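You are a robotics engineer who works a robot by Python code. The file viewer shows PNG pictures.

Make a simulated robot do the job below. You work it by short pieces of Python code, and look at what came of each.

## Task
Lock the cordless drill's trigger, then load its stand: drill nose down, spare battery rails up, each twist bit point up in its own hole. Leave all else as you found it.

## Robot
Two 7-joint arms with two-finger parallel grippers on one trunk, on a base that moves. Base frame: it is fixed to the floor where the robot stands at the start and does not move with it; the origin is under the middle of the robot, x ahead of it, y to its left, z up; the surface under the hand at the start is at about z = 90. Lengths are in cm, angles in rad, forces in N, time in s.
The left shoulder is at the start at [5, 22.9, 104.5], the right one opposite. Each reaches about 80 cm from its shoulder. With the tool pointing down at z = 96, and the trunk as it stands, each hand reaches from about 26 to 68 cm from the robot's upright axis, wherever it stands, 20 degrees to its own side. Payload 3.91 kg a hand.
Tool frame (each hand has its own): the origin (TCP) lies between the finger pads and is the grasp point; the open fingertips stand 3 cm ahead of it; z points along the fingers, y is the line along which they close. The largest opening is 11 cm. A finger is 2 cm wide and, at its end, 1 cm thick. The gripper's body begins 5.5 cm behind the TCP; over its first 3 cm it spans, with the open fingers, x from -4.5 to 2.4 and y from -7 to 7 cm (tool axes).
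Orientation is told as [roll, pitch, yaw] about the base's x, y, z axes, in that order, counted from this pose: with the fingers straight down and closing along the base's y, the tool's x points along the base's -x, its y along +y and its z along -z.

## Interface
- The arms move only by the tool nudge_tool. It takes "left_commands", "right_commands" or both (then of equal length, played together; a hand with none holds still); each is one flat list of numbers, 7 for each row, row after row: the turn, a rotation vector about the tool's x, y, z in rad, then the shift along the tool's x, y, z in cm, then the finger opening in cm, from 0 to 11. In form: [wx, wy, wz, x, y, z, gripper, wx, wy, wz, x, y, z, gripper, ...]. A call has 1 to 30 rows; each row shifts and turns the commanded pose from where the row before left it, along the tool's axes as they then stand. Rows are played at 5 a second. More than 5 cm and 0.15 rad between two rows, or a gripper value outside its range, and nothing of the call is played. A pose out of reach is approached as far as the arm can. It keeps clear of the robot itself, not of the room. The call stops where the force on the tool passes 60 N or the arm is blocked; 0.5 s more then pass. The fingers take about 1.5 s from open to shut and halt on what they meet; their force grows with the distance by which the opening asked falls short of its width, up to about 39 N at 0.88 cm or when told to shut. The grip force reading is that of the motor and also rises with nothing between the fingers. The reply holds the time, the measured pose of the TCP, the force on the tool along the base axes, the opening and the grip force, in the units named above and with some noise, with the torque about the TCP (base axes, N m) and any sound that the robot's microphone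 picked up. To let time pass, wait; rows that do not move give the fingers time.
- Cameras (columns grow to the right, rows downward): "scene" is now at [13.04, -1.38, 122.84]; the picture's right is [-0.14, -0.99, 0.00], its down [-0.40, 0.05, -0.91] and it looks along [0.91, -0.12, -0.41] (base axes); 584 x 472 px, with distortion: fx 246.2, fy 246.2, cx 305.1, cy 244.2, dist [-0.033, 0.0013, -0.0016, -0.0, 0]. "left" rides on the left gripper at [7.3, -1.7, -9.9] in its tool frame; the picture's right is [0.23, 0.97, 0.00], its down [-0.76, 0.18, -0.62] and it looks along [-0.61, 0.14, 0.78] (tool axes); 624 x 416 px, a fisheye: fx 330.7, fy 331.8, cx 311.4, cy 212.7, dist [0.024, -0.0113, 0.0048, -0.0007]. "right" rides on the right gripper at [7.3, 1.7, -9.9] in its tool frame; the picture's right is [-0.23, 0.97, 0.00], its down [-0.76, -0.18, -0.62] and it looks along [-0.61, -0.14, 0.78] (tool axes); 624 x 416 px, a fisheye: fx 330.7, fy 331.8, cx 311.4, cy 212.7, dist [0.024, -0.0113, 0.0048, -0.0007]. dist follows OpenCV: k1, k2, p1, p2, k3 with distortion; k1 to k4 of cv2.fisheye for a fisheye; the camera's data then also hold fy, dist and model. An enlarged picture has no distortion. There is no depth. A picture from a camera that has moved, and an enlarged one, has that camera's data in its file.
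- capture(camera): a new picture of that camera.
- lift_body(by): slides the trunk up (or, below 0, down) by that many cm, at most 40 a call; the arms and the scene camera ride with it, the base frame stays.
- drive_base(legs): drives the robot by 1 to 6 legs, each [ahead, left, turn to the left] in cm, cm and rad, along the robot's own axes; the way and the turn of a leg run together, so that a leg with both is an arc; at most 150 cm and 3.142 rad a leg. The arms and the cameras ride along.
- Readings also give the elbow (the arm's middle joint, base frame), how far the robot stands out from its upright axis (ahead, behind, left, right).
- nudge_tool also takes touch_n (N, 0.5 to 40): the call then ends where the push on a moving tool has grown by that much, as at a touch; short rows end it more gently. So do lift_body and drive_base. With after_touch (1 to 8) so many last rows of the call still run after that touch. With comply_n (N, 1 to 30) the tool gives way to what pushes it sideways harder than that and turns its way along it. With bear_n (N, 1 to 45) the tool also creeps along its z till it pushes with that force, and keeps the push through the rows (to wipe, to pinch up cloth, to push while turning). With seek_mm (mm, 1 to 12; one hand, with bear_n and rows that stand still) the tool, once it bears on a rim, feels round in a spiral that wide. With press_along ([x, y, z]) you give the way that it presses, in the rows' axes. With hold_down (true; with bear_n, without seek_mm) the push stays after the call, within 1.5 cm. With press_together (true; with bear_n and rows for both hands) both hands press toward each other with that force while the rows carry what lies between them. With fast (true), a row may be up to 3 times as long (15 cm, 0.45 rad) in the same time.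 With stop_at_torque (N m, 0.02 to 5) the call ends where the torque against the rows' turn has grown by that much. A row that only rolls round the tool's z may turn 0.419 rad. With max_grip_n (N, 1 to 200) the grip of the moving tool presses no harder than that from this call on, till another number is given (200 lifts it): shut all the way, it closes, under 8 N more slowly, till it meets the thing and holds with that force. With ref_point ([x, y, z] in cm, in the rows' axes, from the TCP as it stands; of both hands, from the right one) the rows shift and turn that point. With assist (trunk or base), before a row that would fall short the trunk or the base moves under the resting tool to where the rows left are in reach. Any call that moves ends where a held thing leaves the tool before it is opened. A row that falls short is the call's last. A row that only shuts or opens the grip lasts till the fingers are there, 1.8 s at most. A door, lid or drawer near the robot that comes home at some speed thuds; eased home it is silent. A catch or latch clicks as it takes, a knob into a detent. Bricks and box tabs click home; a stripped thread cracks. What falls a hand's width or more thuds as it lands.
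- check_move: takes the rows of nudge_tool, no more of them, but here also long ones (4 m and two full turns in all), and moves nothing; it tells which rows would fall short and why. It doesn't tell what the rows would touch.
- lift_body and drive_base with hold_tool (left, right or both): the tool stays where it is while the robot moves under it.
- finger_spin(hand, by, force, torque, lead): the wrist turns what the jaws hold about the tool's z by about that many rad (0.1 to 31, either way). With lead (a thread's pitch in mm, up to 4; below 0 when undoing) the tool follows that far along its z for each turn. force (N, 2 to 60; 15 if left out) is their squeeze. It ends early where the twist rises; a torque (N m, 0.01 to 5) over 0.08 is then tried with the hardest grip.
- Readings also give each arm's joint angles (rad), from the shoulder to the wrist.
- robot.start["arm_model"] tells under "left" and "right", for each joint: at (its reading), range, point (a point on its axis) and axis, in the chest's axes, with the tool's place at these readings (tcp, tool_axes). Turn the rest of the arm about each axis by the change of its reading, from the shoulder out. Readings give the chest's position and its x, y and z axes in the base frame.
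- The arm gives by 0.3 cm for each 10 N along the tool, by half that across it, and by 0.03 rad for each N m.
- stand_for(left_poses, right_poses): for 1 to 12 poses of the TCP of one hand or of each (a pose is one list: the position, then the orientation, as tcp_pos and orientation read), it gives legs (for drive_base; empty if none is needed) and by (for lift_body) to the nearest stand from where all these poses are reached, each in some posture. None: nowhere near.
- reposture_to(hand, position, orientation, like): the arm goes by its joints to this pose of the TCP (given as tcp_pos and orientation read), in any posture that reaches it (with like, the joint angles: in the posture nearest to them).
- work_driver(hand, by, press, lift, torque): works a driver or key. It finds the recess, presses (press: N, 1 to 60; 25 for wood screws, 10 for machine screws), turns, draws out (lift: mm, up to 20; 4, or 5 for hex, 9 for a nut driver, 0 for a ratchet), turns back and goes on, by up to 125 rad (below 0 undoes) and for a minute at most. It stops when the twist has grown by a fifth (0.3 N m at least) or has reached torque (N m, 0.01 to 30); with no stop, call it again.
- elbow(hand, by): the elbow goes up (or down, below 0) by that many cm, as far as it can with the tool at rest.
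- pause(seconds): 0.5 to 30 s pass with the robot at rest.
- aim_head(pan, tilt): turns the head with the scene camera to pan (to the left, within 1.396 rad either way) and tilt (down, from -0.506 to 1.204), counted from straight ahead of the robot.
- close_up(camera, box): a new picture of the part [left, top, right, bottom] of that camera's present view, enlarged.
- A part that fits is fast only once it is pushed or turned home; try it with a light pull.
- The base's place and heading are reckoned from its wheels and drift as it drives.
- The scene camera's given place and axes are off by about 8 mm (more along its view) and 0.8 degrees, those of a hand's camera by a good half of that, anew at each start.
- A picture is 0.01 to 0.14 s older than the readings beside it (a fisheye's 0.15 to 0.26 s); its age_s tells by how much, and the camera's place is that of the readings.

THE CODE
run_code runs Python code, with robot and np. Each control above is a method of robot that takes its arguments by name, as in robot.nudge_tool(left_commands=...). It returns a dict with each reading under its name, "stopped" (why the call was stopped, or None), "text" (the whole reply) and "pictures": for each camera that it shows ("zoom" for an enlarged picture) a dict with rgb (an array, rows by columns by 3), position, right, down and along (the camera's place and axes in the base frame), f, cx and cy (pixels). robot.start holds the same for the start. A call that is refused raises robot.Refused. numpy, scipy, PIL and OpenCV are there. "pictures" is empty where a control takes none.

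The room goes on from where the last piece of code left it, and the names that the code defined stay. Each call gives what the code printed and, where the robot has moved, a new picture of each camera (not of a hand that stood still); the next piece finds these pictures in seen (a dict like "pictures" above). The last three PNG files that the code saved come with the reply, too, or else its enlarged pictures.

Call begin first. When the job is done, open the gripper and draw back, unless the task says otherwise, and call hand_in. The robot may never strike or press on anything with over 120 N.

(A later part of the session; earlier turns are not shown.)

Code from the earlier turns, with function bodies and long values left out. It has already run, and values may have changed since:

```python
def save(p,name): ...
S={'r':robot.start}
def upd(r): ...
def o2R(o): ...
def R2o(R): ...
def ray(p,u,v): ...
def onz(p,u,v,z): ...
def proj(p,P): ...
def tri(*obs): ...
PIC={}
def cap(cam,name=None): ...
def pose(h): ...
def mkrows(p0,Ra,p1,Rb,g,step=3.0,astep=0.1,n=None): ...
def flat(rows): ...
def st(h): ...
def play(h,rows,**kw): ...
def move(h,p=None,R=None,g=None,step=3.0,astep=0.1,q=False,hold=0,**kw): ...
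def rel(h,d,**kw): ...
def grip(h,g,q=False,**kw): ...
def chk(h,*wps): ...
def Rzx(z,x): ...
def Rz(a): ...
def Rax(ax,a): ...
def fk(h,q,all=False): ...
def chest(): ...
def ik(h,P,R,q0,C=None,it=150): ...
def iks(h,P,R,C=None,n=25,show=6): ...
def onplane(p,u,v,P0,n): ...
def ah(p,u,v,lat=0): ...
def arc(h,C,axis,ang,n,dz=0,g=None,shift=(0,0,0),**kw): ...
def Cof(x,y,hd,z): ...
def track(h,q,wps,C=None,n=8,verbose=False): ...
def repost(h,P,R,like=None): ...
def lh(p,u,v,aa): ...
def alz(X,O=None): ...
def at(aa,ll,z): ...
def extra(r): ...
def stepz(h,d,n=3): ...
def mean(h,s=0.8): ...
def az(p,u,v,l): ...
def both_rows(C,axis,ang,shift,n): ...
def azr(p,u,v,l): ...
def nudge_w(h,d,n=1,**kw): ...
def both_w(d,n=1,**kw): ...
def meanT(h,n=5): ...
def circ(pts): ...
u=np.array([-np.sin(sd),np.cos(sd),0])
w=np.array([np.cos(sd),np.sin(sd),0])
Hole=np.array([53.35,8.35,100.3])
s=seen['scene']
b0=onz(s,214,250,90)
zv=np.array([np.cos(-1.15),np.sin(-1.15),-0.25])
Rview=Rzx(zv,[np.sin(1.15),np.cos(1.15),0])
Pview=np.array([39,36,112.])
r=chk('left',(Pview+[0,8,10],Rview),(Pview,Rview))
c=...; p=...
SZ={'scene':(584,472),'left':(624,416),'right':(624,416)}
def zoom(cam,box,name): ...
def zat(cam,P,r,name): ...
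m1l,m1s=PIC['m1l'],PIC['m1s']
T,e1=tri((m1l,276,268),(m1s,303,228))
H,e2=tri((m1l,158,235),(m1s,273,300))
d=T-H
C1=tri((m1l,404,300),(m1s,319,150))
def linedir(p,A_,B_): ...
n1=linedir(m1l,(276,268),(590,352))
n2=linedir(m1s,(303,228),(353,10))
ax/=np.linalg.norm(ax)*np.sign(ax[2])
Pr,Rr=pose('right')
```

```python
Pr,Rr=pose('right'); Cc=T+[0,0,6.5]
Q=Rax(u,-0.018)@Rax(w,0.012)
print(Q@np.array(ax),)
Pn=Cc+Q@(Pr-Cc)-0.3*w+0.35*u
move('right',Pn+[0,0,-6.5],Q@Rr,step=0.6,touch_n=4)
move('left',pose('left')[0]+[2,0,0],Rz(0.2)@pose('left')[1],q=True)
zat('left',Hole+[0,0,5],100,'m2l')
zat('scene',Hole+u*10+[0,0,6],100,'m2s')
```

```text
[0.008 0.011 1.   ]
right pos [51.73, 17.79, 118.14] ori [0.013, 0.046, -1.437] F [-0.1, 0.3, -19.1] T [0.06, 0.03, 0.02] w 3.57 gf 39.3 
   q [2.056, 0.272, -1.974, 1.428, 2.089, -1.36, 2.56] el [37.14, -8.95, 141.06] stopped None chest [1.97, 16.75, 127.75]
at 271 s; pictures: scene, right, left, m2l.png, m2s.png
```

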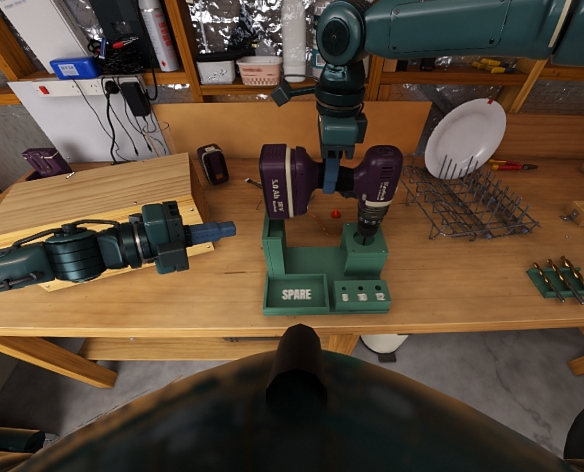

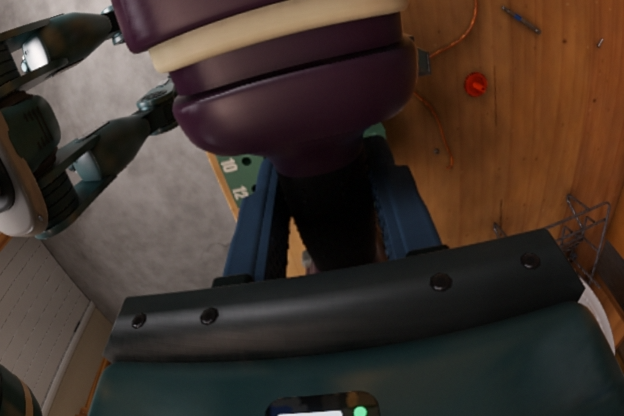

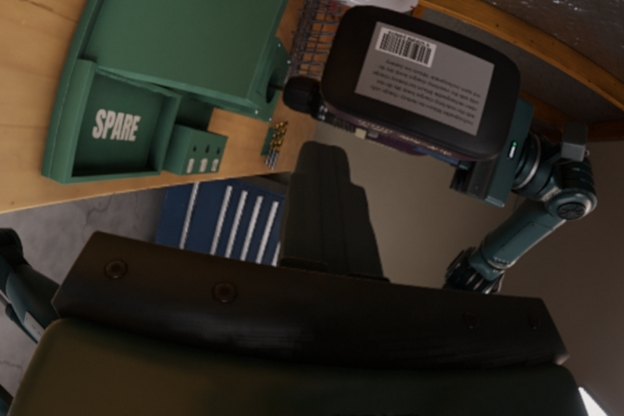

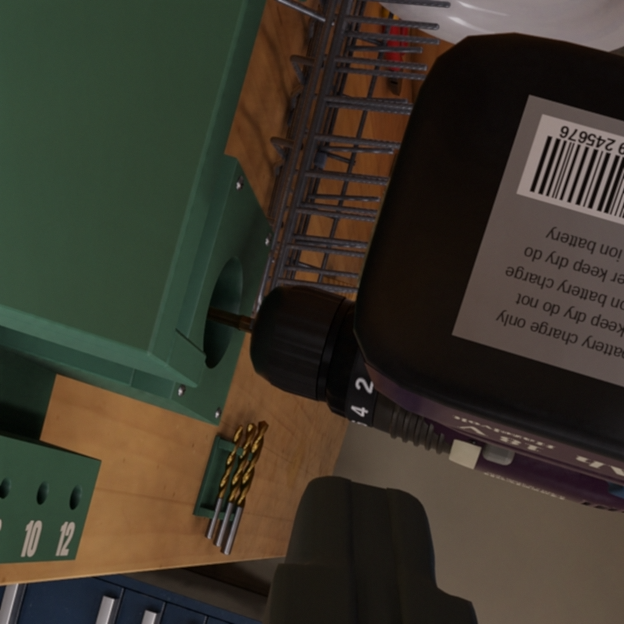

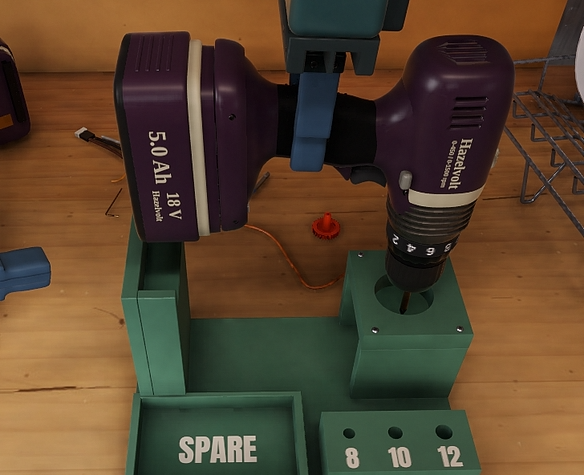

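```python
m2l,m2s=PIC['m2l'],PIC['m2s']
def wuz(X): d=X-H; return np.array([d@w,d@u,X[2]])
X,e=tri((m2l,148,350),(m2s,121,297)); print('pillar front outer corner',wuz(X),e); uo=wuz(X)[1]
X,e=tri((m2l,197,385),(m2s,177,298)); print('wall front inner corner',wuz(X),e)
for k,uv in dict(lab1=(453,335),lab2=(530,97),bf=(420,395),bb=(520,35),bfront=(365,270)).items(): print(k,wuz(onplane(m2l,*uv,H+u*21.0,u)))
print('scene',wuz(onplane(m2s,137,238,H-w*3.0,w)),wuz(onplane(m2s,137,297,H-w*5,w)),wuz(onplane(m2s,121,297,H-w*5,w)))
print('chuck',wuz(onplane(m2l,290,285,H,u)),wuz(onplane(m2l,290,392,H,u)),wuz(onplane(m2l,240,258,H,u)),wuz(onplane(m2l,210,368,H,u)),wuz(onplane(m2l,250,324,H,u)),wuz(onplane(m2l,212,315,H,u)))
print('bit scene',wuz(onplane(m2s,404,312,H,w)),wuz(onplane(m2s,385,272,H,w)),wuz(onplane(m2s,441,272,H,w)),wuz(onplane(m2s,375,294,H,w)),wuz(onplane(m2s,434,297,H,w)))
```

```text
pillar front outer corner [ -4.67   22.253 105.916] [0.17, 0.17]
wall front inner corner [ -4.72   18.227 105.869] [0.25, 0.25]
lab1 [ -2.141  21.    111.99 ]
lab2 [  2.8    21.    111.951]
bf [ -3.542  21.    111.718]
bb [  3.864  21.    111.353]
bfront [ -1.407  21.    109.733]
scene [ -3.     20.799 109.854] [ -5.     21.093 105.994] [ -5.     22.231 106.026]
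chuck [  2.595   0.    103.391] [ -1.836   0.    104.809] [  3.056  -0.    100.856] [ -1.909   0.    100.936] [  0.471  -0.    102.144] [  0.343  -0.    100.344]
bit scene [ 0.    -0.458 98.011] [  0.      1.966 102.96 ] [  0.     -2.577 102.842] [  0.      2.388 100.368] [-0.    -2.649 99.857]
at 271 s; pictures: none, as the robot has not moved
```

```python
r=rel('right',0.1*w+0.1*u+[0,0,-1.5],step=0.5,touch_n=4)
if not r['stopped']: r=rel('right',[0,0,-5.5],step=0.25,touch_n=6)
mean('right')
zat('left',Hole+u*15+[0,0,5],130,'m3l')
zat('scene',Hole+u*10+[0,0,6],100,'m3s')
```

```text
right pos [51.78, 18.09, 116.56] ori [0.013, 0.046, -1.439] F [-0.7, -0.1, -18.4] T [0.06, 0.01, 0.0] w 3.57 gf 39.1 
   q [2.039, 0.265, -1.99, 1.431, 2.079, -1.332, 2.566] el [37.17, -9.24, 140.23] stopped None chest [1.92, 16.64, 127.54]
  >> stopped in row 19 (right hand): the force on the tool changed by as much as was asked; the commanded pose now lies on the row's line, as far along as the tool got
right pos [51.83, 17.96, 112.49] ori [0.014, 0.052, -1.441] F [0.1, -0.3, -16.7] T [0.04, -0.03, 0.0] w 3.57 gf 38.9 
   q [1.979, 0.267, -2.028, 1.464, 2.03, -1.246, 2.587] el [38.27, -8.75, 138.83] stopped stopped in row 19 (right hand): the force on the tool changed by as much as was asked; the commanded pose now lies on the row's line, as far along as the tool got chest [1.91, 16.64, 127.58]
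right meanF [-0.03, -0.34, -17.08] T [0.02, 0.0, 0.0] pos [51.83, 17.96, 112.49]
at 277 s; pictures: scene, right, m3l.png, m3s.png
```

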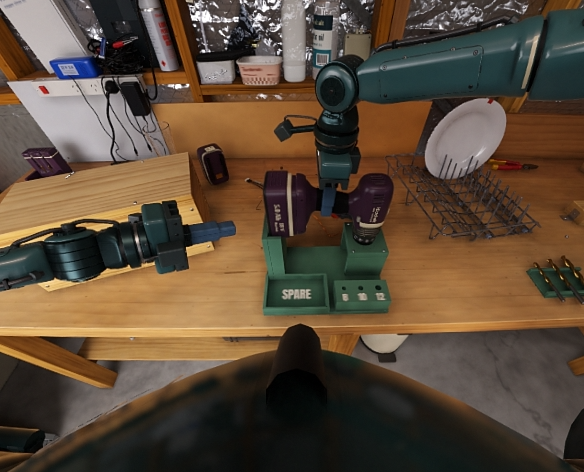

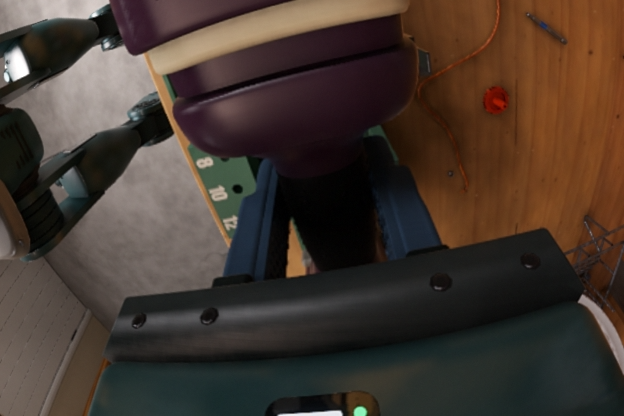

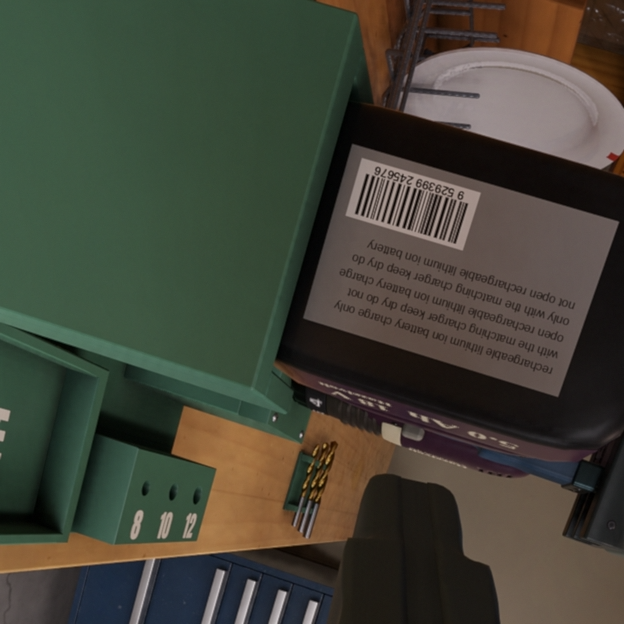

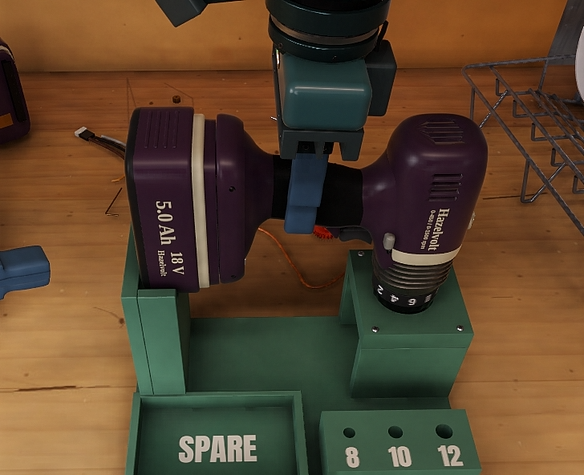

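```python
for i in range(6):
    nudge_w('right',[0,0,-0.2]); r=mean('right',0.6)
    if r['right_mean force'][2]>-3: break
zat('scene',Hole+u*10+[0,0,6],100,'m4s')
```

```text
right meanF [-0.26, -0.86, -14.61] T [0.03, -0.05, 0.0] pos [51.82, 17.96, 112.49]
right meanF [-0.53, -1.12, -9.6] T [0.23, -0.11, -0.03] pos [51.79, 17.96, 112.48]
right meanF [-1.06, -1.34, -3.74] T [0.16, -0.08, -0.01] pos [51.79, 17.97, 112.48]
right meanF [-0.85, -1.06, 1.85] T [0.11, -0.08, -0.03] pos [51.78, 17.97, 112.48]
at 281 s; pictures: scene, m4s.png
```

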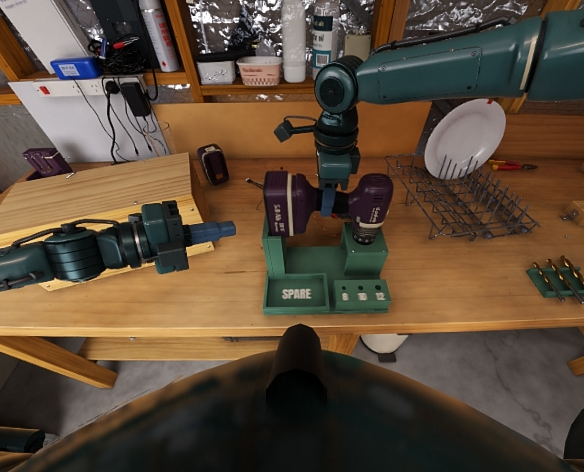

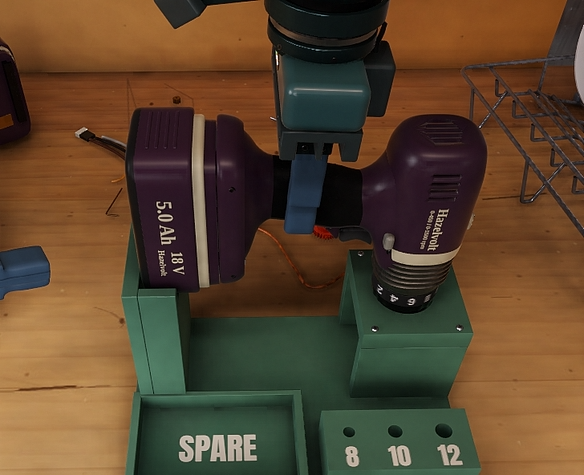

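```python
grip('right',4.5,q=True); grip('right',8,q=True); mean('right')
rel('right',[0,0,14],step=1.5,touch_n=5)
zat('scene',Hole+u*10+[0,0,6],100,'m5s')
zat('right',Hole+u*5+[0,0,8],150,'m5r')
```

```text
right meanF [-0.23, -0.04, -0.22] T [-0.02, -0.02, -0.01] pos [51.79, 17.78, 112.45]
right pos [51.94, 17.79, 125.62] ori [0.016, 0.048, -1.44] F [-0.1, 0.8, -0.4] T [-0.02, 0.01, 0.0] w 7.98 gf 0.0 
   q [2.136, 0.251, -1.888, 1.3, 2.152, -1.529, 2.506] el [35.94, -8.58, 143.27] stopped None chest [1.77, 16.68, 127.59]
at 292 s; pictures: scene, right, m5s.png, m5r.png
```

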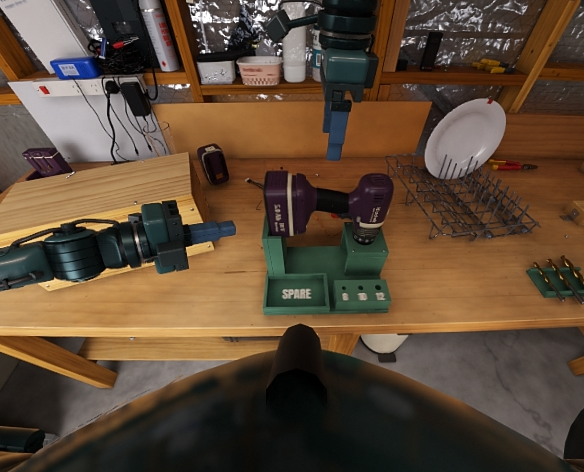

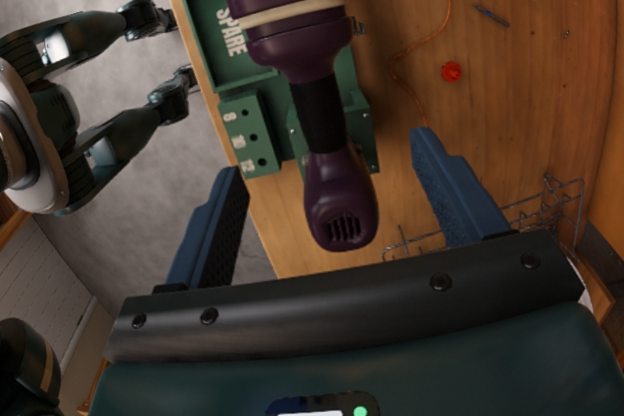

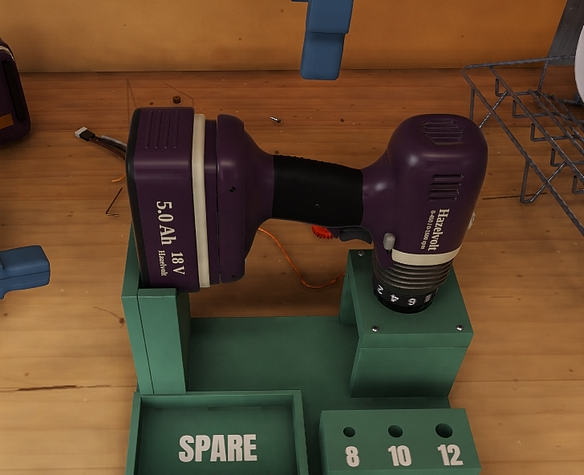

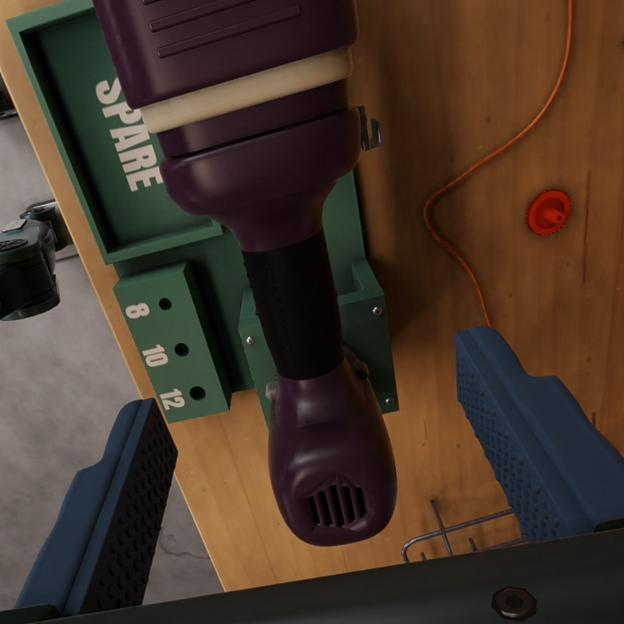

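```python
move('right',[42,-12,128],Rzx([0,0,-1],[-np.cos(0.1),-np.sin(0.1),0]),g=11)
PL,RL=pose('left'); move('left',PL+[-2,4,16],RL,q=True)
hb=0.55; fb=np.array([np.cos(hb),np.sin(hb),0])
Rb=Rzx(fb*np.cos(0.6)-np.array([0,0,np.sin(0.6)]),[0,0,1])
for nm,R_ in (('up',Rb),('down',Rb@Rz(np.pi))):
    print(nm); chk('left',([60,42,124],R_))
```

```text
right pos [41.97, -11.96, 128.06] ori [0.001, -0.002, 0.104] F [-0.4, -0.5, -0.3] T [-0.02, 0.03, 0.02] w 10.98 gf 0.1 
   q [2.243, 1.187, -1.721, 1.901, 1.974, -1.927, 0.773] el [22.77, -32.1, 135.92] stopped None chest [1.78, 16.7, 127.61]
up
every row is in reach
down
left hand would fall short: row 1 (row 1: joint 1, 2 at its end (1 is at the shoulder); short by 0.7 cm and 0.07 rad; another posture of the arm reaches the last pose; with assist the robot looks for a place from which the rows are in reach)
at 298 s; pictures: scene, right, left
```

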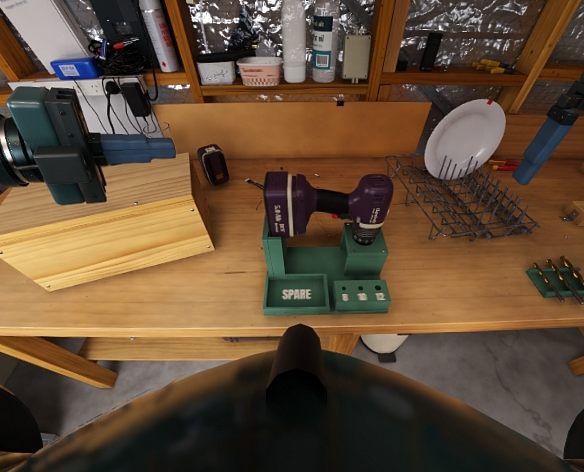

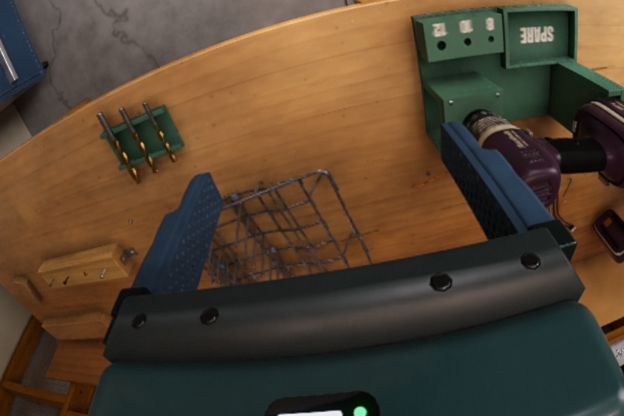

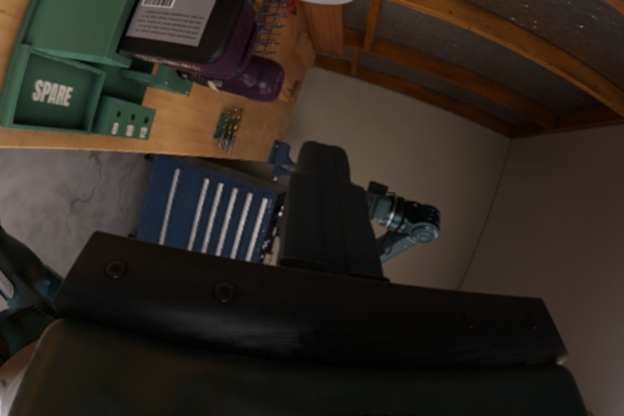

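```python
move('left',[62,42,125],Rb,g=11)
PIC['n1']=cap('left')
zat('left',[84,58,96],70,'n1z')
zoom('right',[405,0,590,100],'tray_r')
zat('scene',[84,58,96],45,'n1s')
```

```text
left pos [61.9, 41.88, 124.98] ori [-0.005, 0.971, -2.595] F [-0.6, -0.6, -0.4] T [-0.03, 0.02, -0.03] w 11.0 gf 0.2 
   q [2.201, 0.412, -2.199, 1.602, -2.009, 1.227, 1.71] el [27.21, 53.43, 143.79] stopped None chest [1.91, 16.71, 127.53]
at 302 s; pictures: scene, left, n1z.png, tray_r.png, n1s.png
```

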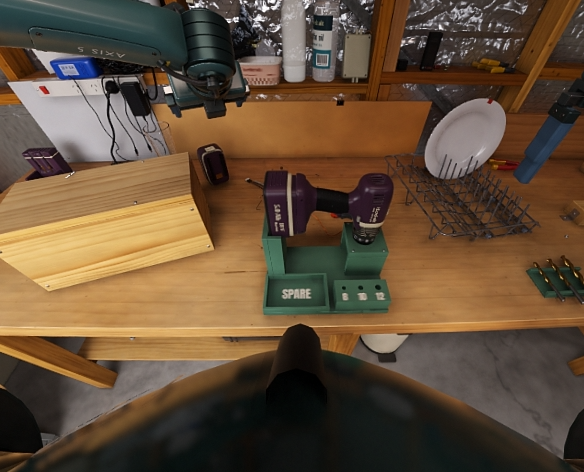

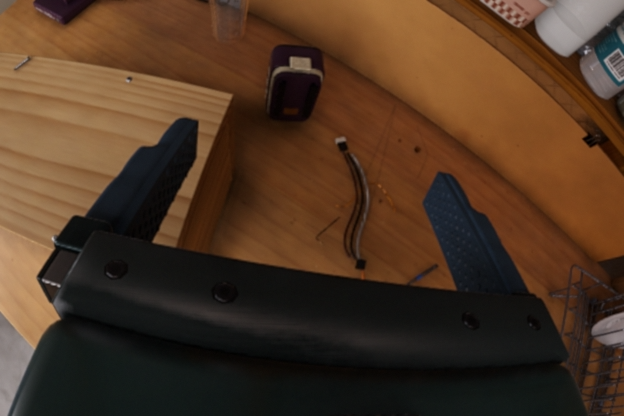

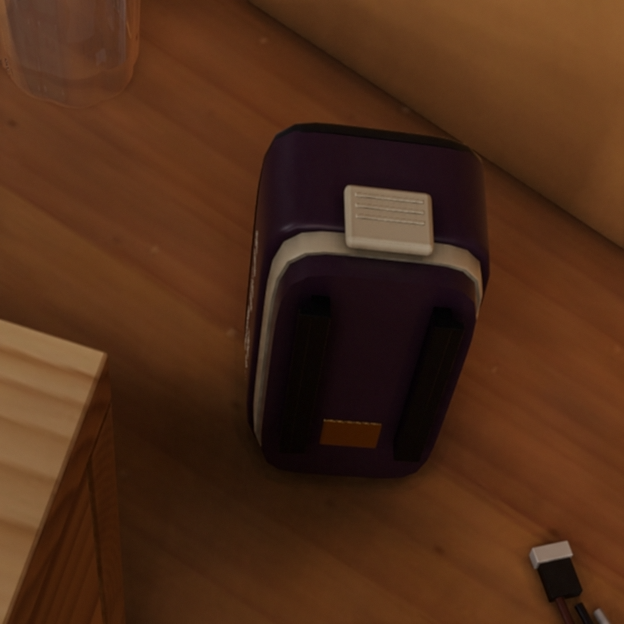

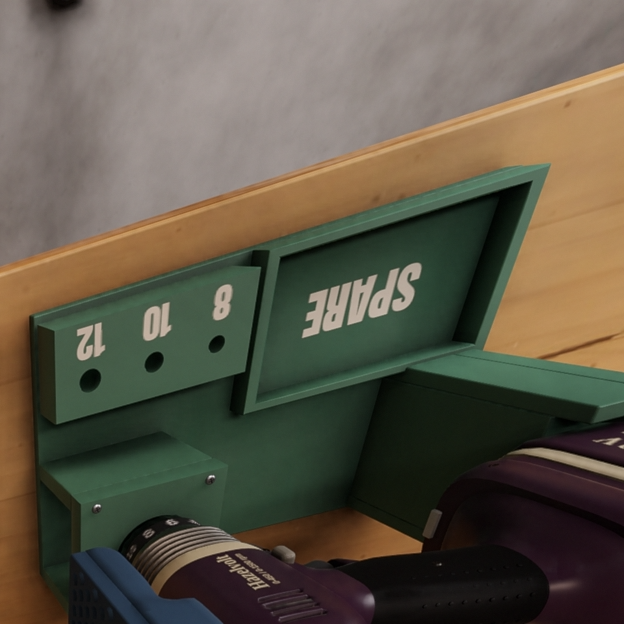

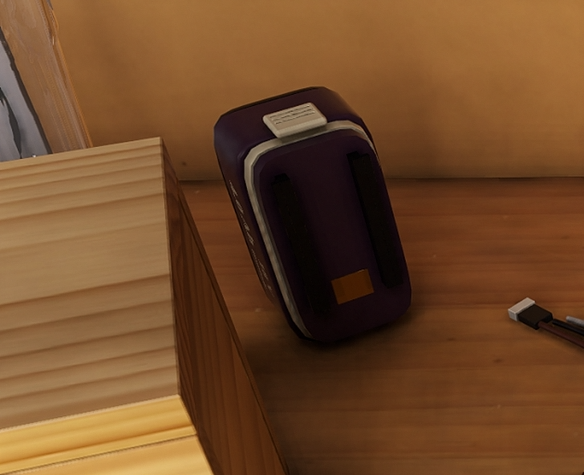

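```python
n1z,n1s,n1=PIC['n1z'],PIC['n1s'],PIC['n1']; tr=PIC['tray_r']; sN=seen['scene']
for k,(A_,B_) in dict(btnFL=((347,248),(276,133)),btnFR=((433,252),(326,122)),btnBL=((346,187),(263,117)),btnBR=((431,193),(311,103)),goldTL=((323,421),(332,279)),goldTR=((381,424),(367,269)),goldBR=((377,448),(374,292)),box=((105,354),(162,138))).items(): print(k,tri((n1z,*A_),(n1s,*B_)))
print('box front',tri((n1,170,250),(sN,194,179))[0], onz(sN,194,179,108),onz(sN,214,250,90))
print('batt base',onz(n1z,270,468,90.3),onz(n1z,412,476,90.3),onz(n1z,340,477,90))
print('top',[onz(n1z,*uv,101.5) for uv in [(298,124),(462,142),(262,170),(488,190),(254,235),(490,270),(300,262),(460,275)]])
print('glass',onz(n1z,75,106,90),onz(n1z,135,70,90),'board',onz(n1z,250,0,90),onz(n1z,622,248,90))
m2s=PIC['m2s']; k1sz=PIC['k1sz']
for k,(A_,B_) in dict(outFL=((549,165),(106,378)),outFR=((269,250),(322,376)),outBR=((244,414),(312,265)),inFR=((280,257),(311,371)),inBR=((257,402),(304,269)),inFL=((531,181),(118,373)),h8=((217,344),(368,312)),h10=((154,362),(422,312)),h12=((90,380),(479,311))).items():
    X,e=tri((tr,*A_),(k1sz,*B_)); print(k,X,wuz(X),e)
```

```text
btnFL (array([ 82.314,  56.631, 103.392]), [0.15, 0.15])
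btnFR (array([ 84.676,  54.947, 102.855]), [0.14, 0.14])
btnBL (array([ 84.205,  58.178, 103.207]), [0.2, 0.2])
btnBR (array([ 86.263,  56.33 , 103.03 ]), [0.17, 0.17])
goldTL (array([82.211, 56.148, 94.804]), [0.27, 0.27])
goldTR (array([83.877, 54.716, 94.482]), [0.21, 0.21])
goldBR (array([83.851, 54.648, 93.   ]), [0.18, 0.18])
box (array([ 71.447,  55.99 , 108.917]), [0.18, 0.18])
box front [ 56.925  48.246 110.656] [ 60.675  49.958 108.   ] [53.7   47.557 90.   ]
batt base [81.541 58.083 90.3  ] [85.432 53.788 90.3  ] [83.428 55.932 90.   ]
top [array([ 86.218,  61.95 , 101.5  ]), array([ 89.969,  57.79 , 101.5  ]), array([ 83.895,  61.504, 101.5  ]), array([ 89.093,  55.933, 101.5  ]), array([ 81.777,  59.991, 101.5  ]), array([ 86.593,  53.867, 101.5  ]), array([ 82.1  ,  58.319, 101.5  ]), array([ 85.672,  54.434, 101.5  ])]
glass [88.967 75.533 90.   ] [92.328 75.227 90.   ] board [99.202 74.644 90.   ] [101.683  54.524  90.   ]
outFL [36.28  29.476 93.263] [-13.739  22.851  93.263] [0.21, 0.21]
outFR [38.085 15.288 93.223] [-13.831   8.548  93.223] [0.1, 0.1]
outBR [46.943 16.448 93.327] [-4.898  8.524 93.327] [0.01, 0.01]
inFR [38.471 16.061 93.133] [-13.346   9.263  93.133] [0.05, 0.05]
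inBR [46.287 16.988 93.568] [-5.476  9.146 93.568] [0.07, 0.07]
inFL [36.799 28.812 93.265] [-13.312  22.123  93.265] [0.13, 0.13]
h8 [42.219 12.507 95.112] [-10.103   5.243  95.112] [0.05, 0.05]
h10 [42.678  8.871 95.075] [-10.129   1.579  95.075] [0.01, 0.01]
h12 [43.15   5.033 95.134] [-10.171  -2.288  95.134] [0.01, 0.01]
at 302 s; pictures: none, as the robot has not moved
```

```python
hb=0.80; fb=np.array([np.cos(hb),np.sin(hb),0]); Z=np.array([0,0,1.])
Rpick=Rzx(fb*np.cos(np.pi/6)-Z*0.5,Z); Ppick=np.array([83,55.4,98.])
Rplace=Rzx(0.5*u-0.866*Z,-u); Pplace=H+13.5*u-9.4*w; Pplace[2]=96.7
for C in (Cof(6,14,-0.4,126),Cof(7,12,-0.3,124)):
  for flip in (0,np.pi):
    print(C[0],flip)
    F_=Rz(flip)
    sols=iks('left',Ppick,Rpick@F_,C,n=24,show=0)
    for m,q,pts in sols[:5]:
        w_,e,zm,o=track('left',q,[(Ppick+[-6,-8,14],Rpick@F_),(np.array([52,38,124.]),Rzx([0.3,0.4,-0.8],Z)@F_),(Pplace+[-10,0,18],Rplace@F_),(Pplace,Rplace@F_)],C)
        print(' m%.2f'%m,q.round(2),'el',pts[3].round(0),'-> w%.2f e%.3f'%(w_,e),o[2],o[3])
```

```text
[  6.  14. 126.] 0
 m0.91 [ 0.69  0.85 -0.51  0.94 -0.05 -1.05 -1.8 ] el [ 42.  48. 111.] -> w0.03 e0.000 [ 2.23  0.49 -1.95  2.39  2.28 -1.57 -2.55] [ 1.83  0.46 -2.33  2.07  1.72 -1.37 -2.73]
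 m0.41 [0.68 0.4  0.46 0.94 2.45 0.88 0.81] el [ 42.  38. 105.] -> w0.03 e0.736 [ 0.86 -0.37  0.21  2.48  0.92  1.98 -2.97] [-0.12 -0.37 -0.13  2.12  2.14  1.98 -1.43]
 m0.32 [ 1.51  0.21  2.24  0.94  2.49 -0.12 -1.22] el [ 50.  29. 123.] -> w0.03 e0.910 [ 2.85 -0.37  2.54  2.48  0.32  0.84 -1.82] [ 1.97 -0.37  2.54  1.93  0.82  0.74 -1.82]
 m0.29 [ 1.3   0.11  1.82  0.94 -1.86 -0.21 -2.71] el [ 49.  27. 117.] -> w0.03 e2.037 [ 2.94 -0.37  2.54  1.86 -2.83 -1.85 -2.97] [ 1.06 -0.37  2.41  0.06 -2.83 -1.98 -2.97]
 m0.28 [ 1.29  0.11  1.8   0.94 -1.84 -0.22 -2.72] el [ 49.  27. 117.] -> w0.03 e2.037 [ 2.94 -0.37  2.54  1.86 -2.83 -1.85 -2.97] [ 1.06 -0.37  2.41  0.06 -2.83 -1.98 -2.97]
[  6.  14. 126.] 3.141592653589793
 m0.74 [ 1.31  1.01 -1.83  0.94  0.51 -0.96  1.81] el [ 45.  50. 121.] -> w0.03 e0.000 [ 2.23  0.49 -1.95  2.39  2.28 -1.57  0.6 ] [ 1.83  0.46 -2.33  2.07  1.72 -1.37  0.41]
 m0.54 [ 1.38  0.14  1.97  0.94 -2.24 -0.14  0.65] el [ 49.  27. 119.] -> w0.03 e0.675 [ 2.94 -0.37  2.54  2.48 -2.83 -0.88 -1.82] [ 1.97 -0.37  2.54  1.93 -2.32 -0.74 -1.82]
 m0.54 [ 0.98  0.14  1.19  0.94 -1.23 -0.55  0.46] el [ 45.  29. 110.] -> w0.03 e0.737 [ 0.86 -0.37  0.21  2.48 -2.22 -1.98 -2.97] [-0.12 -0.37 -0.13  2.12 -1.01 -1.98 -1.43]
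 m0.50 [ 1.42  0.16  2.06  0.94  0.46  0.11 -2.15] el [ 50.  28. 121.] -> w0.03 e0.910 [ 2.85 -0.37  2.54  2.48 -2.82 -0.84 -1.82] [ 1.97 -0.37  2.54  1.93 -2.32 -0.74 -1.82]
 m0.49 [ 0.71  0.35  0.57  0.94  2.37  0.84 -2.4 ] el [ 43.  36. 105.] -> w0.03 e1.072 [-0.24  0.59 -1.09  2.48  2.83  1.98 -2.97] [-0.19  0.72 -1.05  2.48  2.83  1.98 -2.97]
[  7.  12. 124.] 0
 m0.87 [ 0.81  0.77 -0.55  0.91 -0.06 -1.04 -1.89] el [ 42.  47. 109.] -> w0.03 e0.000 [ 2.19  0.48 -1.82  2.37  2.31 -1.68 -2.57] [ 1.8   0.47 -2.21  2.09  1.7  -1.49 -2.77]
 m0.42 [0.77 0.35 0.41 0.9  2.44 0.88 0.76] el [ 42.  37. 105.] -> w0.03 e0.742 [ 0.79 -0.37  0.09  2.48  0.95  1.98 -2.97] [-0.13 -0.37 -0.21  2.16  2.09  1.98 -1.51]
 m0.33 [ 1.36  0.05  1.82  0.91 -1.97 -0.23 -2.67] el [ 48.  27. 117.] -> w0.03 e2.113 [ 2.94 -0.37  2.54  1.73 -2.83 -1.97 -2.97] [ 1.09 -0.37  2.42  0.06 -2.83 -1.98 -2.97]
 m0.31 [ 1.34  0.05  1.79  0.91 -1.92 -0.24 -2.69] el [ 48.  27. 117.] -> w0.03 e2.113 [ 2.94 -0.37  2.54  1.73 -2.83 -1.97 -2.97] [ 1.09 -0.37  2.42  0.06 -2.83 -1.98 -2.97]
 m0.23 [ 1.22  0.04  1.55  0.91 -1.6  -0.36 -2.77] el [ 47.  27. 114.] -> w0.03 e1.431 [-1.12 -0.37 -1.48  2.48 -1.53 -1.98 -2.97] [ 1.28  0.63 -1.64  2.09  1.43 -1.97 -2.77]
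[  7.  12. 124.] 3.141592653589793
 m0.87 [ 1.2   0.93 -1.51  0.91  0.4  -0.99  1.62] el [ 44.  49. 117.] -> w0.03 e0.001 [ 2.19  0.48 -1.82  2.37  2.3  -1.68  0.57] [ 1.8   0.47 -2.21  2.09  1.7  -1.49  0.37]
 m0.54 [ 0.94  0.14  0.92  0.91 -1.08 -0.67  0.52] el [ 44.  31. 107.] -> w0.03 e0.742 [ 0.79 -0.37  0.09  2.48 -2.19 -1.98 -2.97] [-0.13 -0.37 -0.21  2.16 -1.05 -1.98 -1.5 ]
 m0.50 [ 1.47  0.1   2.06  0.91  0.47  0.14 -2.21] el [ 49.  28. 120.] -> w0.03 e0.834 [ 2.94 -0.37  2.54  2.48 -2.83 -0.86 -1.92] [ 2.06 -0.37  2.54  2.   -2.28 -0.71 -2.  ]
 m0.47 [ 0.79  0.31  0.47  0.9   2.39  0.85 -2.42] el [ 43.  36. 105.] -> w0.03 e1.431 [-1.12 -0.37 -1.48  2.48  1.61  1.98 -2.97] [-0.08  0.76 -1.18  2.48  2.83  1.98 -2.97]
 m0.47 [ 1.43  0.08  1.99  0.9  -2.4  -0.16  0.73] el [ 49.  28. 119.] -> w0.03 e0.702 [ 2.94 -0.37  2.54  2.48 -2.83 -0.86 -1.92] [ 2.06 -0.37  2.54  2.   -2.28 -0.71 -2.  ]
at 302 s; pictures: none, as the robot has not moved
```

```python
x,y,hh=S['r']['robot x, y, heading']
d=Rz(-hh)@np.array([6-x,14-y,0]); print(d)
r=upd(robot.drive_base(legs=[[float(d[0]),float(d[1]),0],[0,0,-0.42-hh]],hold_tool='left')); extra(r); print(r['robot x, y, heading'],r['stands out']); st('left'); st('right')
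upd(robot.aim_head(pan=0.85,tilt=0.65))
Ppre=Ppick-Rpick[:,2]*14+[0,0,10]
r=chk('left',(Ppre,Rpick),(Ppick-Rpick[:,2]*8,Rpick),(Ppick,Rpick))
if 'short' not in r['text']: move('left',Ppre,Rpick,step=1.5)
```

```text
[ 3.909 -3.077  0.   ]
[5.94, 14.01, -0.423] [46.8, 29.5, 60.2, 57.4]
left pos [62.14, 41.46, 124.92] ori [0.007, 0.974, -2.597] F [0.4, 0.3, -0.1] T [0.0, 0.03, 0.02] w 11.0 gf 0.0 
   q [2.798, 1.501, -2.522, 2.257, -2.335, 1.773, 1.508] el [35.15, 59.78, 130.11] stopped None chest [5.95, 13.98, 127.65]
right pos [26.03, -31.16, 128.06] ori [0.004, -0.002, -0.434] F [-0.4, -0.1, 0.6] T [0.0, 0.01, 0.01] w 10.98 gf 0.1 
   q [2.274, 1.185, -1.763, 1.902, 1.981, -1.913, 0.77] el [-0.83, -38.87, 135.88] stopped None chest [5.95, 13.98, 127.65]
every row is in reach
left pos [74.58, 46.84, 115.27] ori [0.003, 1.042, -2.336] F [-0.2, -0.5, -1.8] T [0.02, 0.02, 0.01] w 11.0 gf 0.1 
   q [2.072, 1.251, -2.264, 1.7, -2.491, 1.491, 1.791] el [41.41, 54.57, 131.5] stopped None chest [6.03, 14.02, 126.94]
at 313 s; pictures: scene, right, left
```

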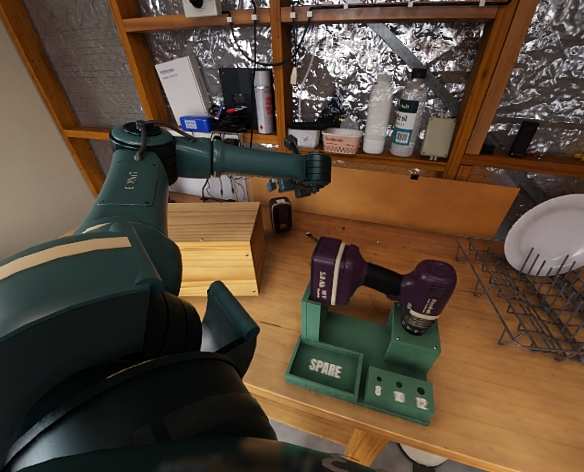

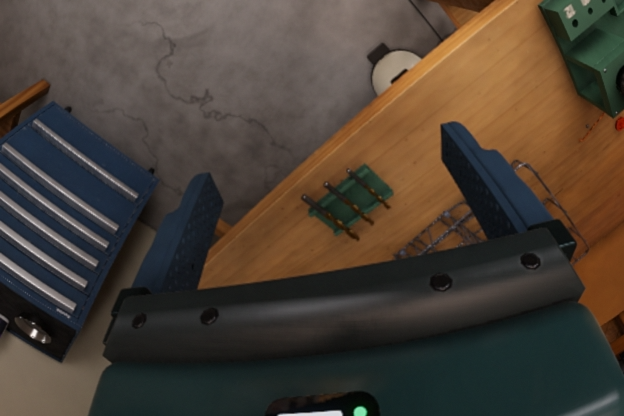

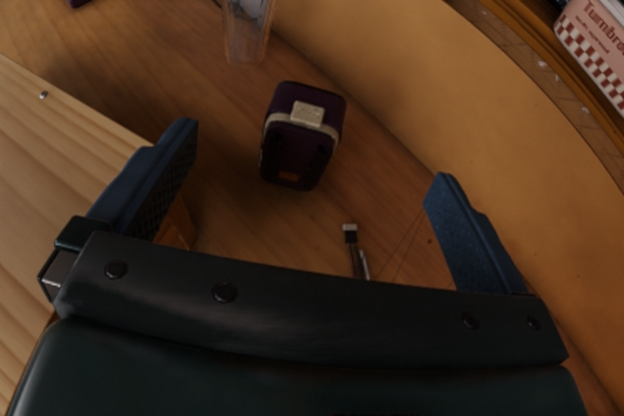

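```python
PIC['o1']=cap('left'); zoom('left',[235,65,375,205],'o1z')
lb=np.cross(Z,fb)
move('left',Ppre-lb*3.0+[0,0,-7.5]-fb*1,Rpick,step=1.0,touch_n=4)
PIC['o2']=cap('left'); zat('left',[84,56.5,97],85,'o2z')
zat('scene',[78,54,102],60,'o2s')
```

```text
left pos [75.89, 43.89, 107.25] ori [-0.003, 1.05, -2.341] F [-0.2, 0.0, -0.2] T [-0.03, -0.01, 0.02] w 11.0 gf 0.1 
   q [1.763, 1.11, -2.185, 1.578, -2.545, 1.422, 1.993] el [44.96, 51.13, 129.21] stopped None chest [5.85, 13.96, 127.64]
at 317 s; pictures: scene, left, o1z.png, o2z.png, o2s.png
```

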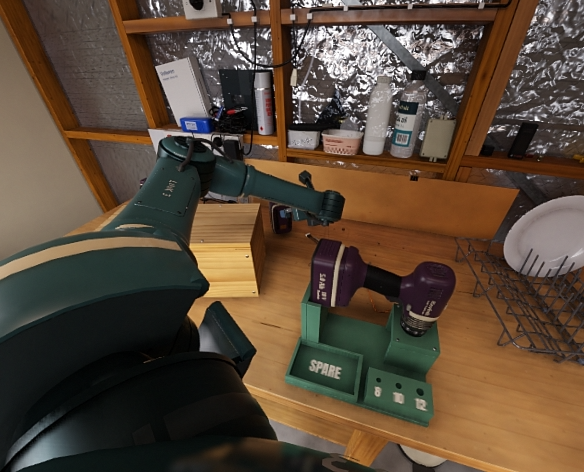

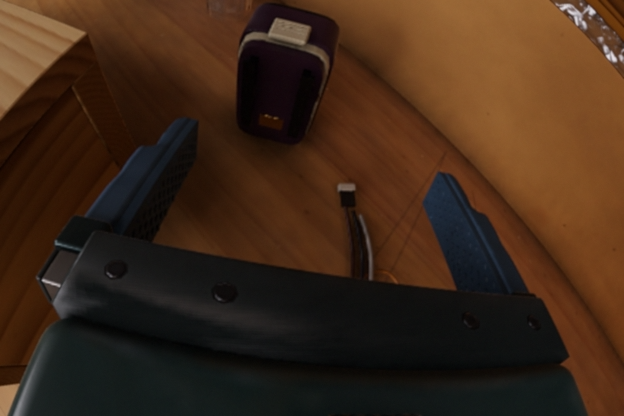

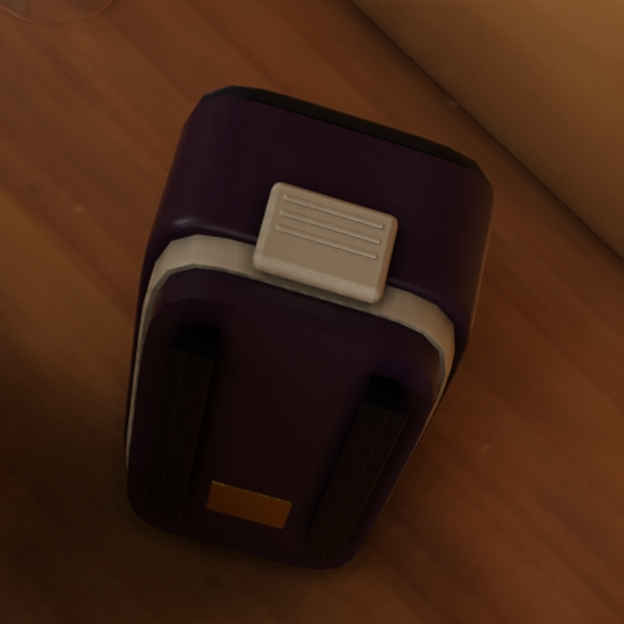

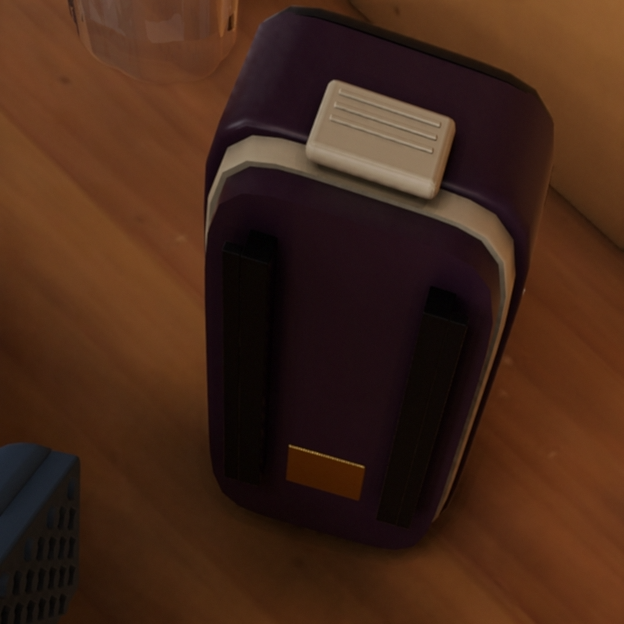

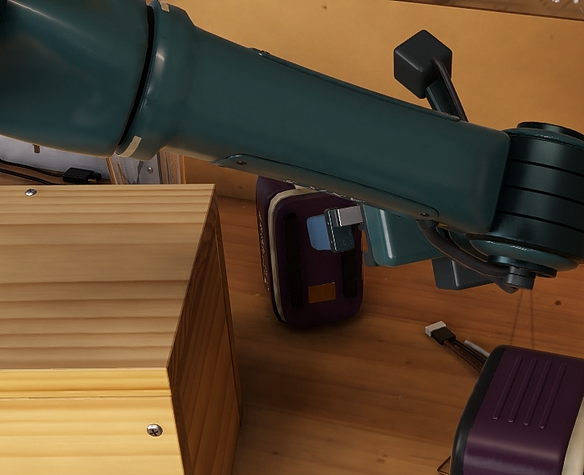

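```python
o1z,o2z,o2s,o2=PIC['o1z'],PIC['o2z'],PIC['o2s'],PIC['o2']
pp={}
for k,(A_,B_) in dict(r1L=((285,196),(339,92)),r1R=((384,227),(440,126)),r3L=((277,227),(330,118)),r3R=((376,258),(433,152)),goldTL=((213,481),(289,446)),goldTR=((292,503),(364,465)),goldBL=((206,509),(286,480)),goldBR=((284,529),(360,501)),backL=((235,86),(291,7)),backR=((477,163),(536,91)),bandL=((196,264),(247,163)),bandR=((420,330),(480,235))).items():
    X,e=tri((o1z,*A_),(o2z,*B_)); pp[k]=X; print(k,X,e)
for k in ('r1','r3','goldT','back','band'):
    d=pp[k+'L']-pp[k+'R']; print(k,np.arctan2(d[1],d[0])-np.pi/2,np.linalg.norm(d))
d=onz(o1z,235,86,102)-onz(o1z,470,160,102); print('single',np.arctan2(d[1],d[0])-np.pi/2)
d=onz(o2z,300,8,102)-onz(o2z,520,80,102); print('single',np.arctan2(d[1],d[0])-np.pi/2)
print('box',tri((o2,87,34),(o2s,214,184)), onz(o2,87,34,108.9))
```

```text
r1L [ 84.333  57.704 103.211] [0.01, 0.01]
r1R [ 85.739  56.009 103.249] [0.0, 0.0]
r3L [ 83.695  57.127 103.241] [0.01, 0.01]
r3R [ 85.098  55.445 103.275] [0.02, 0.02]
goldTL [82.572 56.187 94.371] [0.01, 0.01]
goldTR [83.805 54.4   94.832] [0.01, 0.01]
goldBL [82.467 56.087 92.986] [0.02, 0.02]
goldBR [83.981 54.474 92.908] [0.01, 0.01]
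backL [ 85.519  61.097 102.49 ] [0.03, 0.03]
backR [ 89.321  56.751 102.462] [0.0, 0.0]
bandL [ 82.134  57.737 102.258] [0.01, 0.01]
bandR [ 85.439  53.926 102.327] [0.03, 0.03]
r1 0.6923601776004369 2.2026250211064946
r3 0.6953261655771579 2.1903893611265013
goldT 0.6037801132848504 2.219382919674715
back 0.7186856426362858 5.774696253969243
band 0.7144679788423138 5.045384066263064
single 0.7148438161163426
single 0.7372897183949734
box (array([ 71.514,  55.924, 109.042]), [0.03, 0.03]) [ 71.514  56.092 108.9  ]
at 317 s; pictures: none, as the robot has not moved
```

```python
hb=0.725; fb=np.array([np.cos(hb),np.sin(hb),0]); lb=np.cross(Z,fb)
Rpick=Rzx(fb*np.cos(np.pi/6)-Z*0.5,Z)
Ppick=np.array([83.2,55.29,98.25])+lb*0.25+fb*0.05
move('left',Ppick-Rpick[:,2]*9-lb*1.5,Rpick,step=1.0,touch_n=3)
r=move('left',Ppick-Rpick[:,2]*4.0-lb*1.0,Rpick,step=0.7,touch_n=3)
zat('scene',[78,54,102],60,'o3s')
```

```text
left pos [78.28, 49.22, 102.78] ori [-0.012, 1.05, -2.43] F [0.8, 0.0, 0.6] T [0.04, 0.01, 0.0] w 11.0 gf 0.2 
   q [1.655, 1.162, -2.206, 1.431, -2.641, 1.155, 1.977] el [43.92, 52.5, 127.63] stopped None chest [5.85, 13.96, 127.64]
left pos [81.08, 52.52, 100.25] ori [0.006, 1.051, -2.414] F [0.3, 0.5, 0.3] T [-0.03, 0.01, -0.01] w 11.0 gf 0.0 
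   q [1.566, 1.091, -2.225, 1.194, -2.606, 0.969, 1.99] el [45.44, 50.67, 126.4] stopped None chest [6.02, 14.03, 127.63]
at 323 s; pictures: scene, left, o3s.png
```

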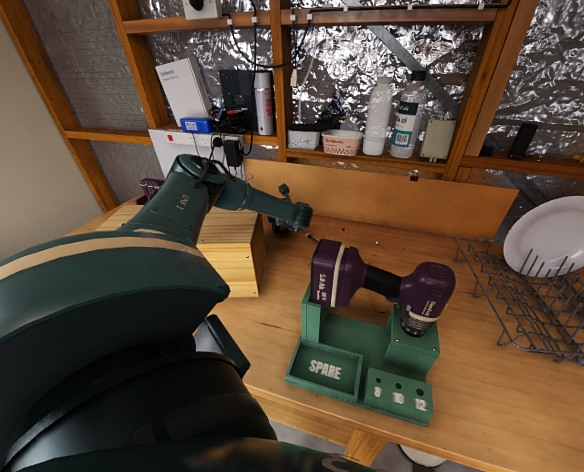

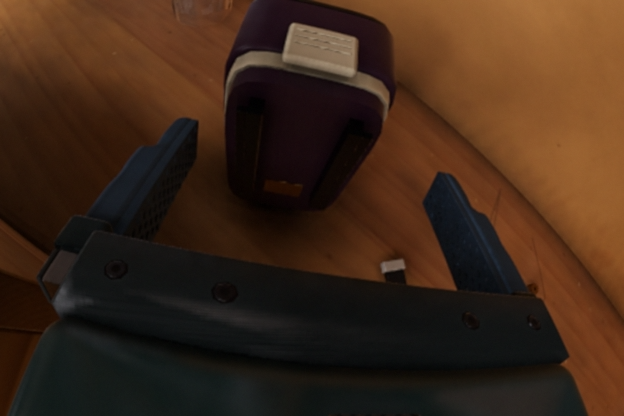

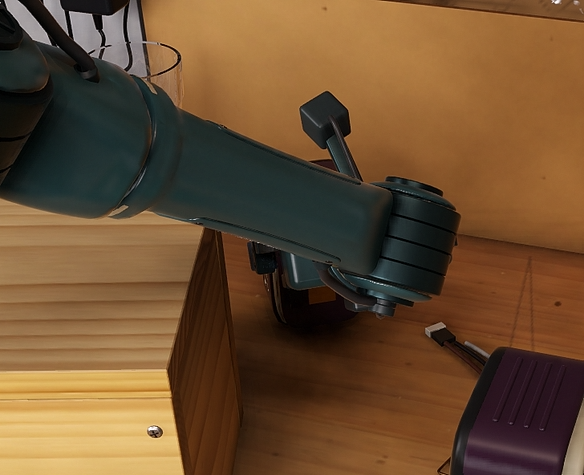

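```python
r=move('left',Ppick-lb*0.8,Rpick,step=0.7,touch_n=3)
if not r['stopped']: r=move('left',Ppick,Rpick,step=0.4,touch_n=3)
PIC['o4']=cap('left','o4')
```

```text
left pos [83.55, 54.78, 98.33] ori [0.001, 1.039, -2.412] F [-0.1, 0.2, 0.4] T [0.03, -0.01, 0.01] w 11.0 gf 0.0 
   q [1.457, 1.002, -2.203, 0.946, -2.522, 0.819, 1.943] el [46.75, 48.34, 124.51] stopped None chest [6.02, 14.03, 127.63]
left pos [83.12, 55.38, 98.19] ori [0.007, 1.046, -2.406] F [-0.1, 0.0, 0.0] T [-0.02, -0.01, -0.01] w 11.0 gf 0.0 
   q [1.456, 1.023, -2.204, 0.963, -2.552, 0.817, 1.967] el [46.22, 49.16, 124.65] stopped None chest [6.03, 14.03, 127.62]
at 326 s; pictures: scene, left, o4.png
```

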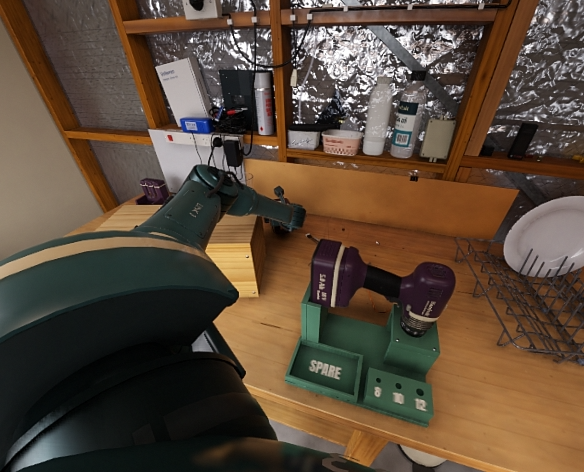

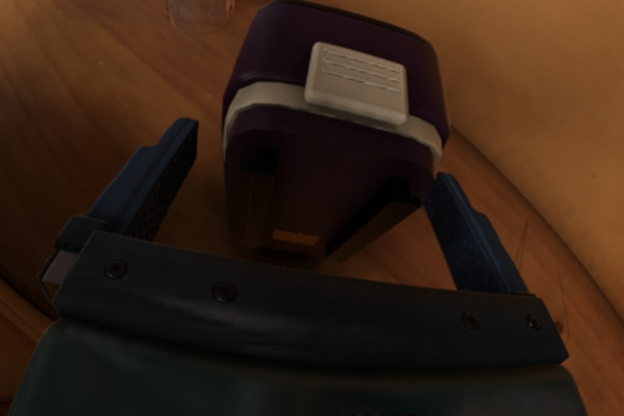

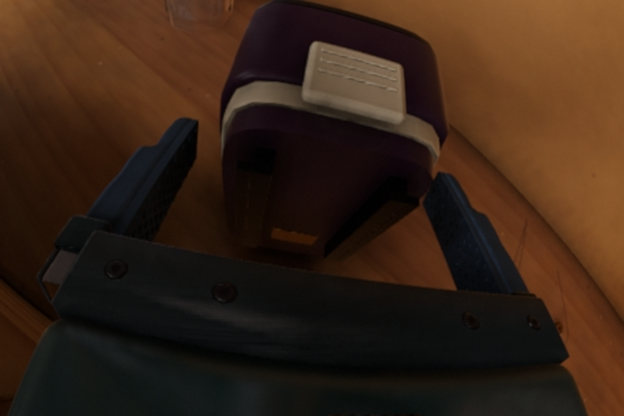

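```python
grip('left',8.6,q=True); grip('left',0); mean('left')
PIC['o5']=cap('left','o5'); Pgrab=pose('left')
r=rel('left',[0,0,2.0]-lb*0.8,step=0.5); F,T=meanT('left',3); print(F,T)
```

```text
left pos [83.05, 55.59, 98.12] ori [0.005, 1.049, -2.411] F [-0.8, 1.3, 0.4] T [0.01, 0.0, 0.02] w 7.7 gf 38.7 
   q [1.456, 1.026, -2.204, 0.965, -2.555, 0.815, 1.965] el [46.22, 49.16, 124.65] stopped None chest [6.02, 14.04, 127.62]
left meanF [-0.48, 1.56, 0.42] T [0.01, 0.03, 0.04] pos [83.05, 55.58, 98.12]
left pos [83.84, 55.1, 100.04] ori [-0.007, 1.046, -2.419] F [0.5, 0.0, -6.7] T [-0.13, 0.15, 0.0] w 7.7 gf 38.5 
   q [1.501, 1.033, -2.19, 0.983, -2.527, 0.843, 1.897] el [46.1, 49.09, 125.21] stopped None chest [5.99, 14.03, 127.51]
[-0.073 -0.013 -6.56 ] [-0.117  0.13  -0.017]
at 332 s; pictures: scene, left, o5.png
```

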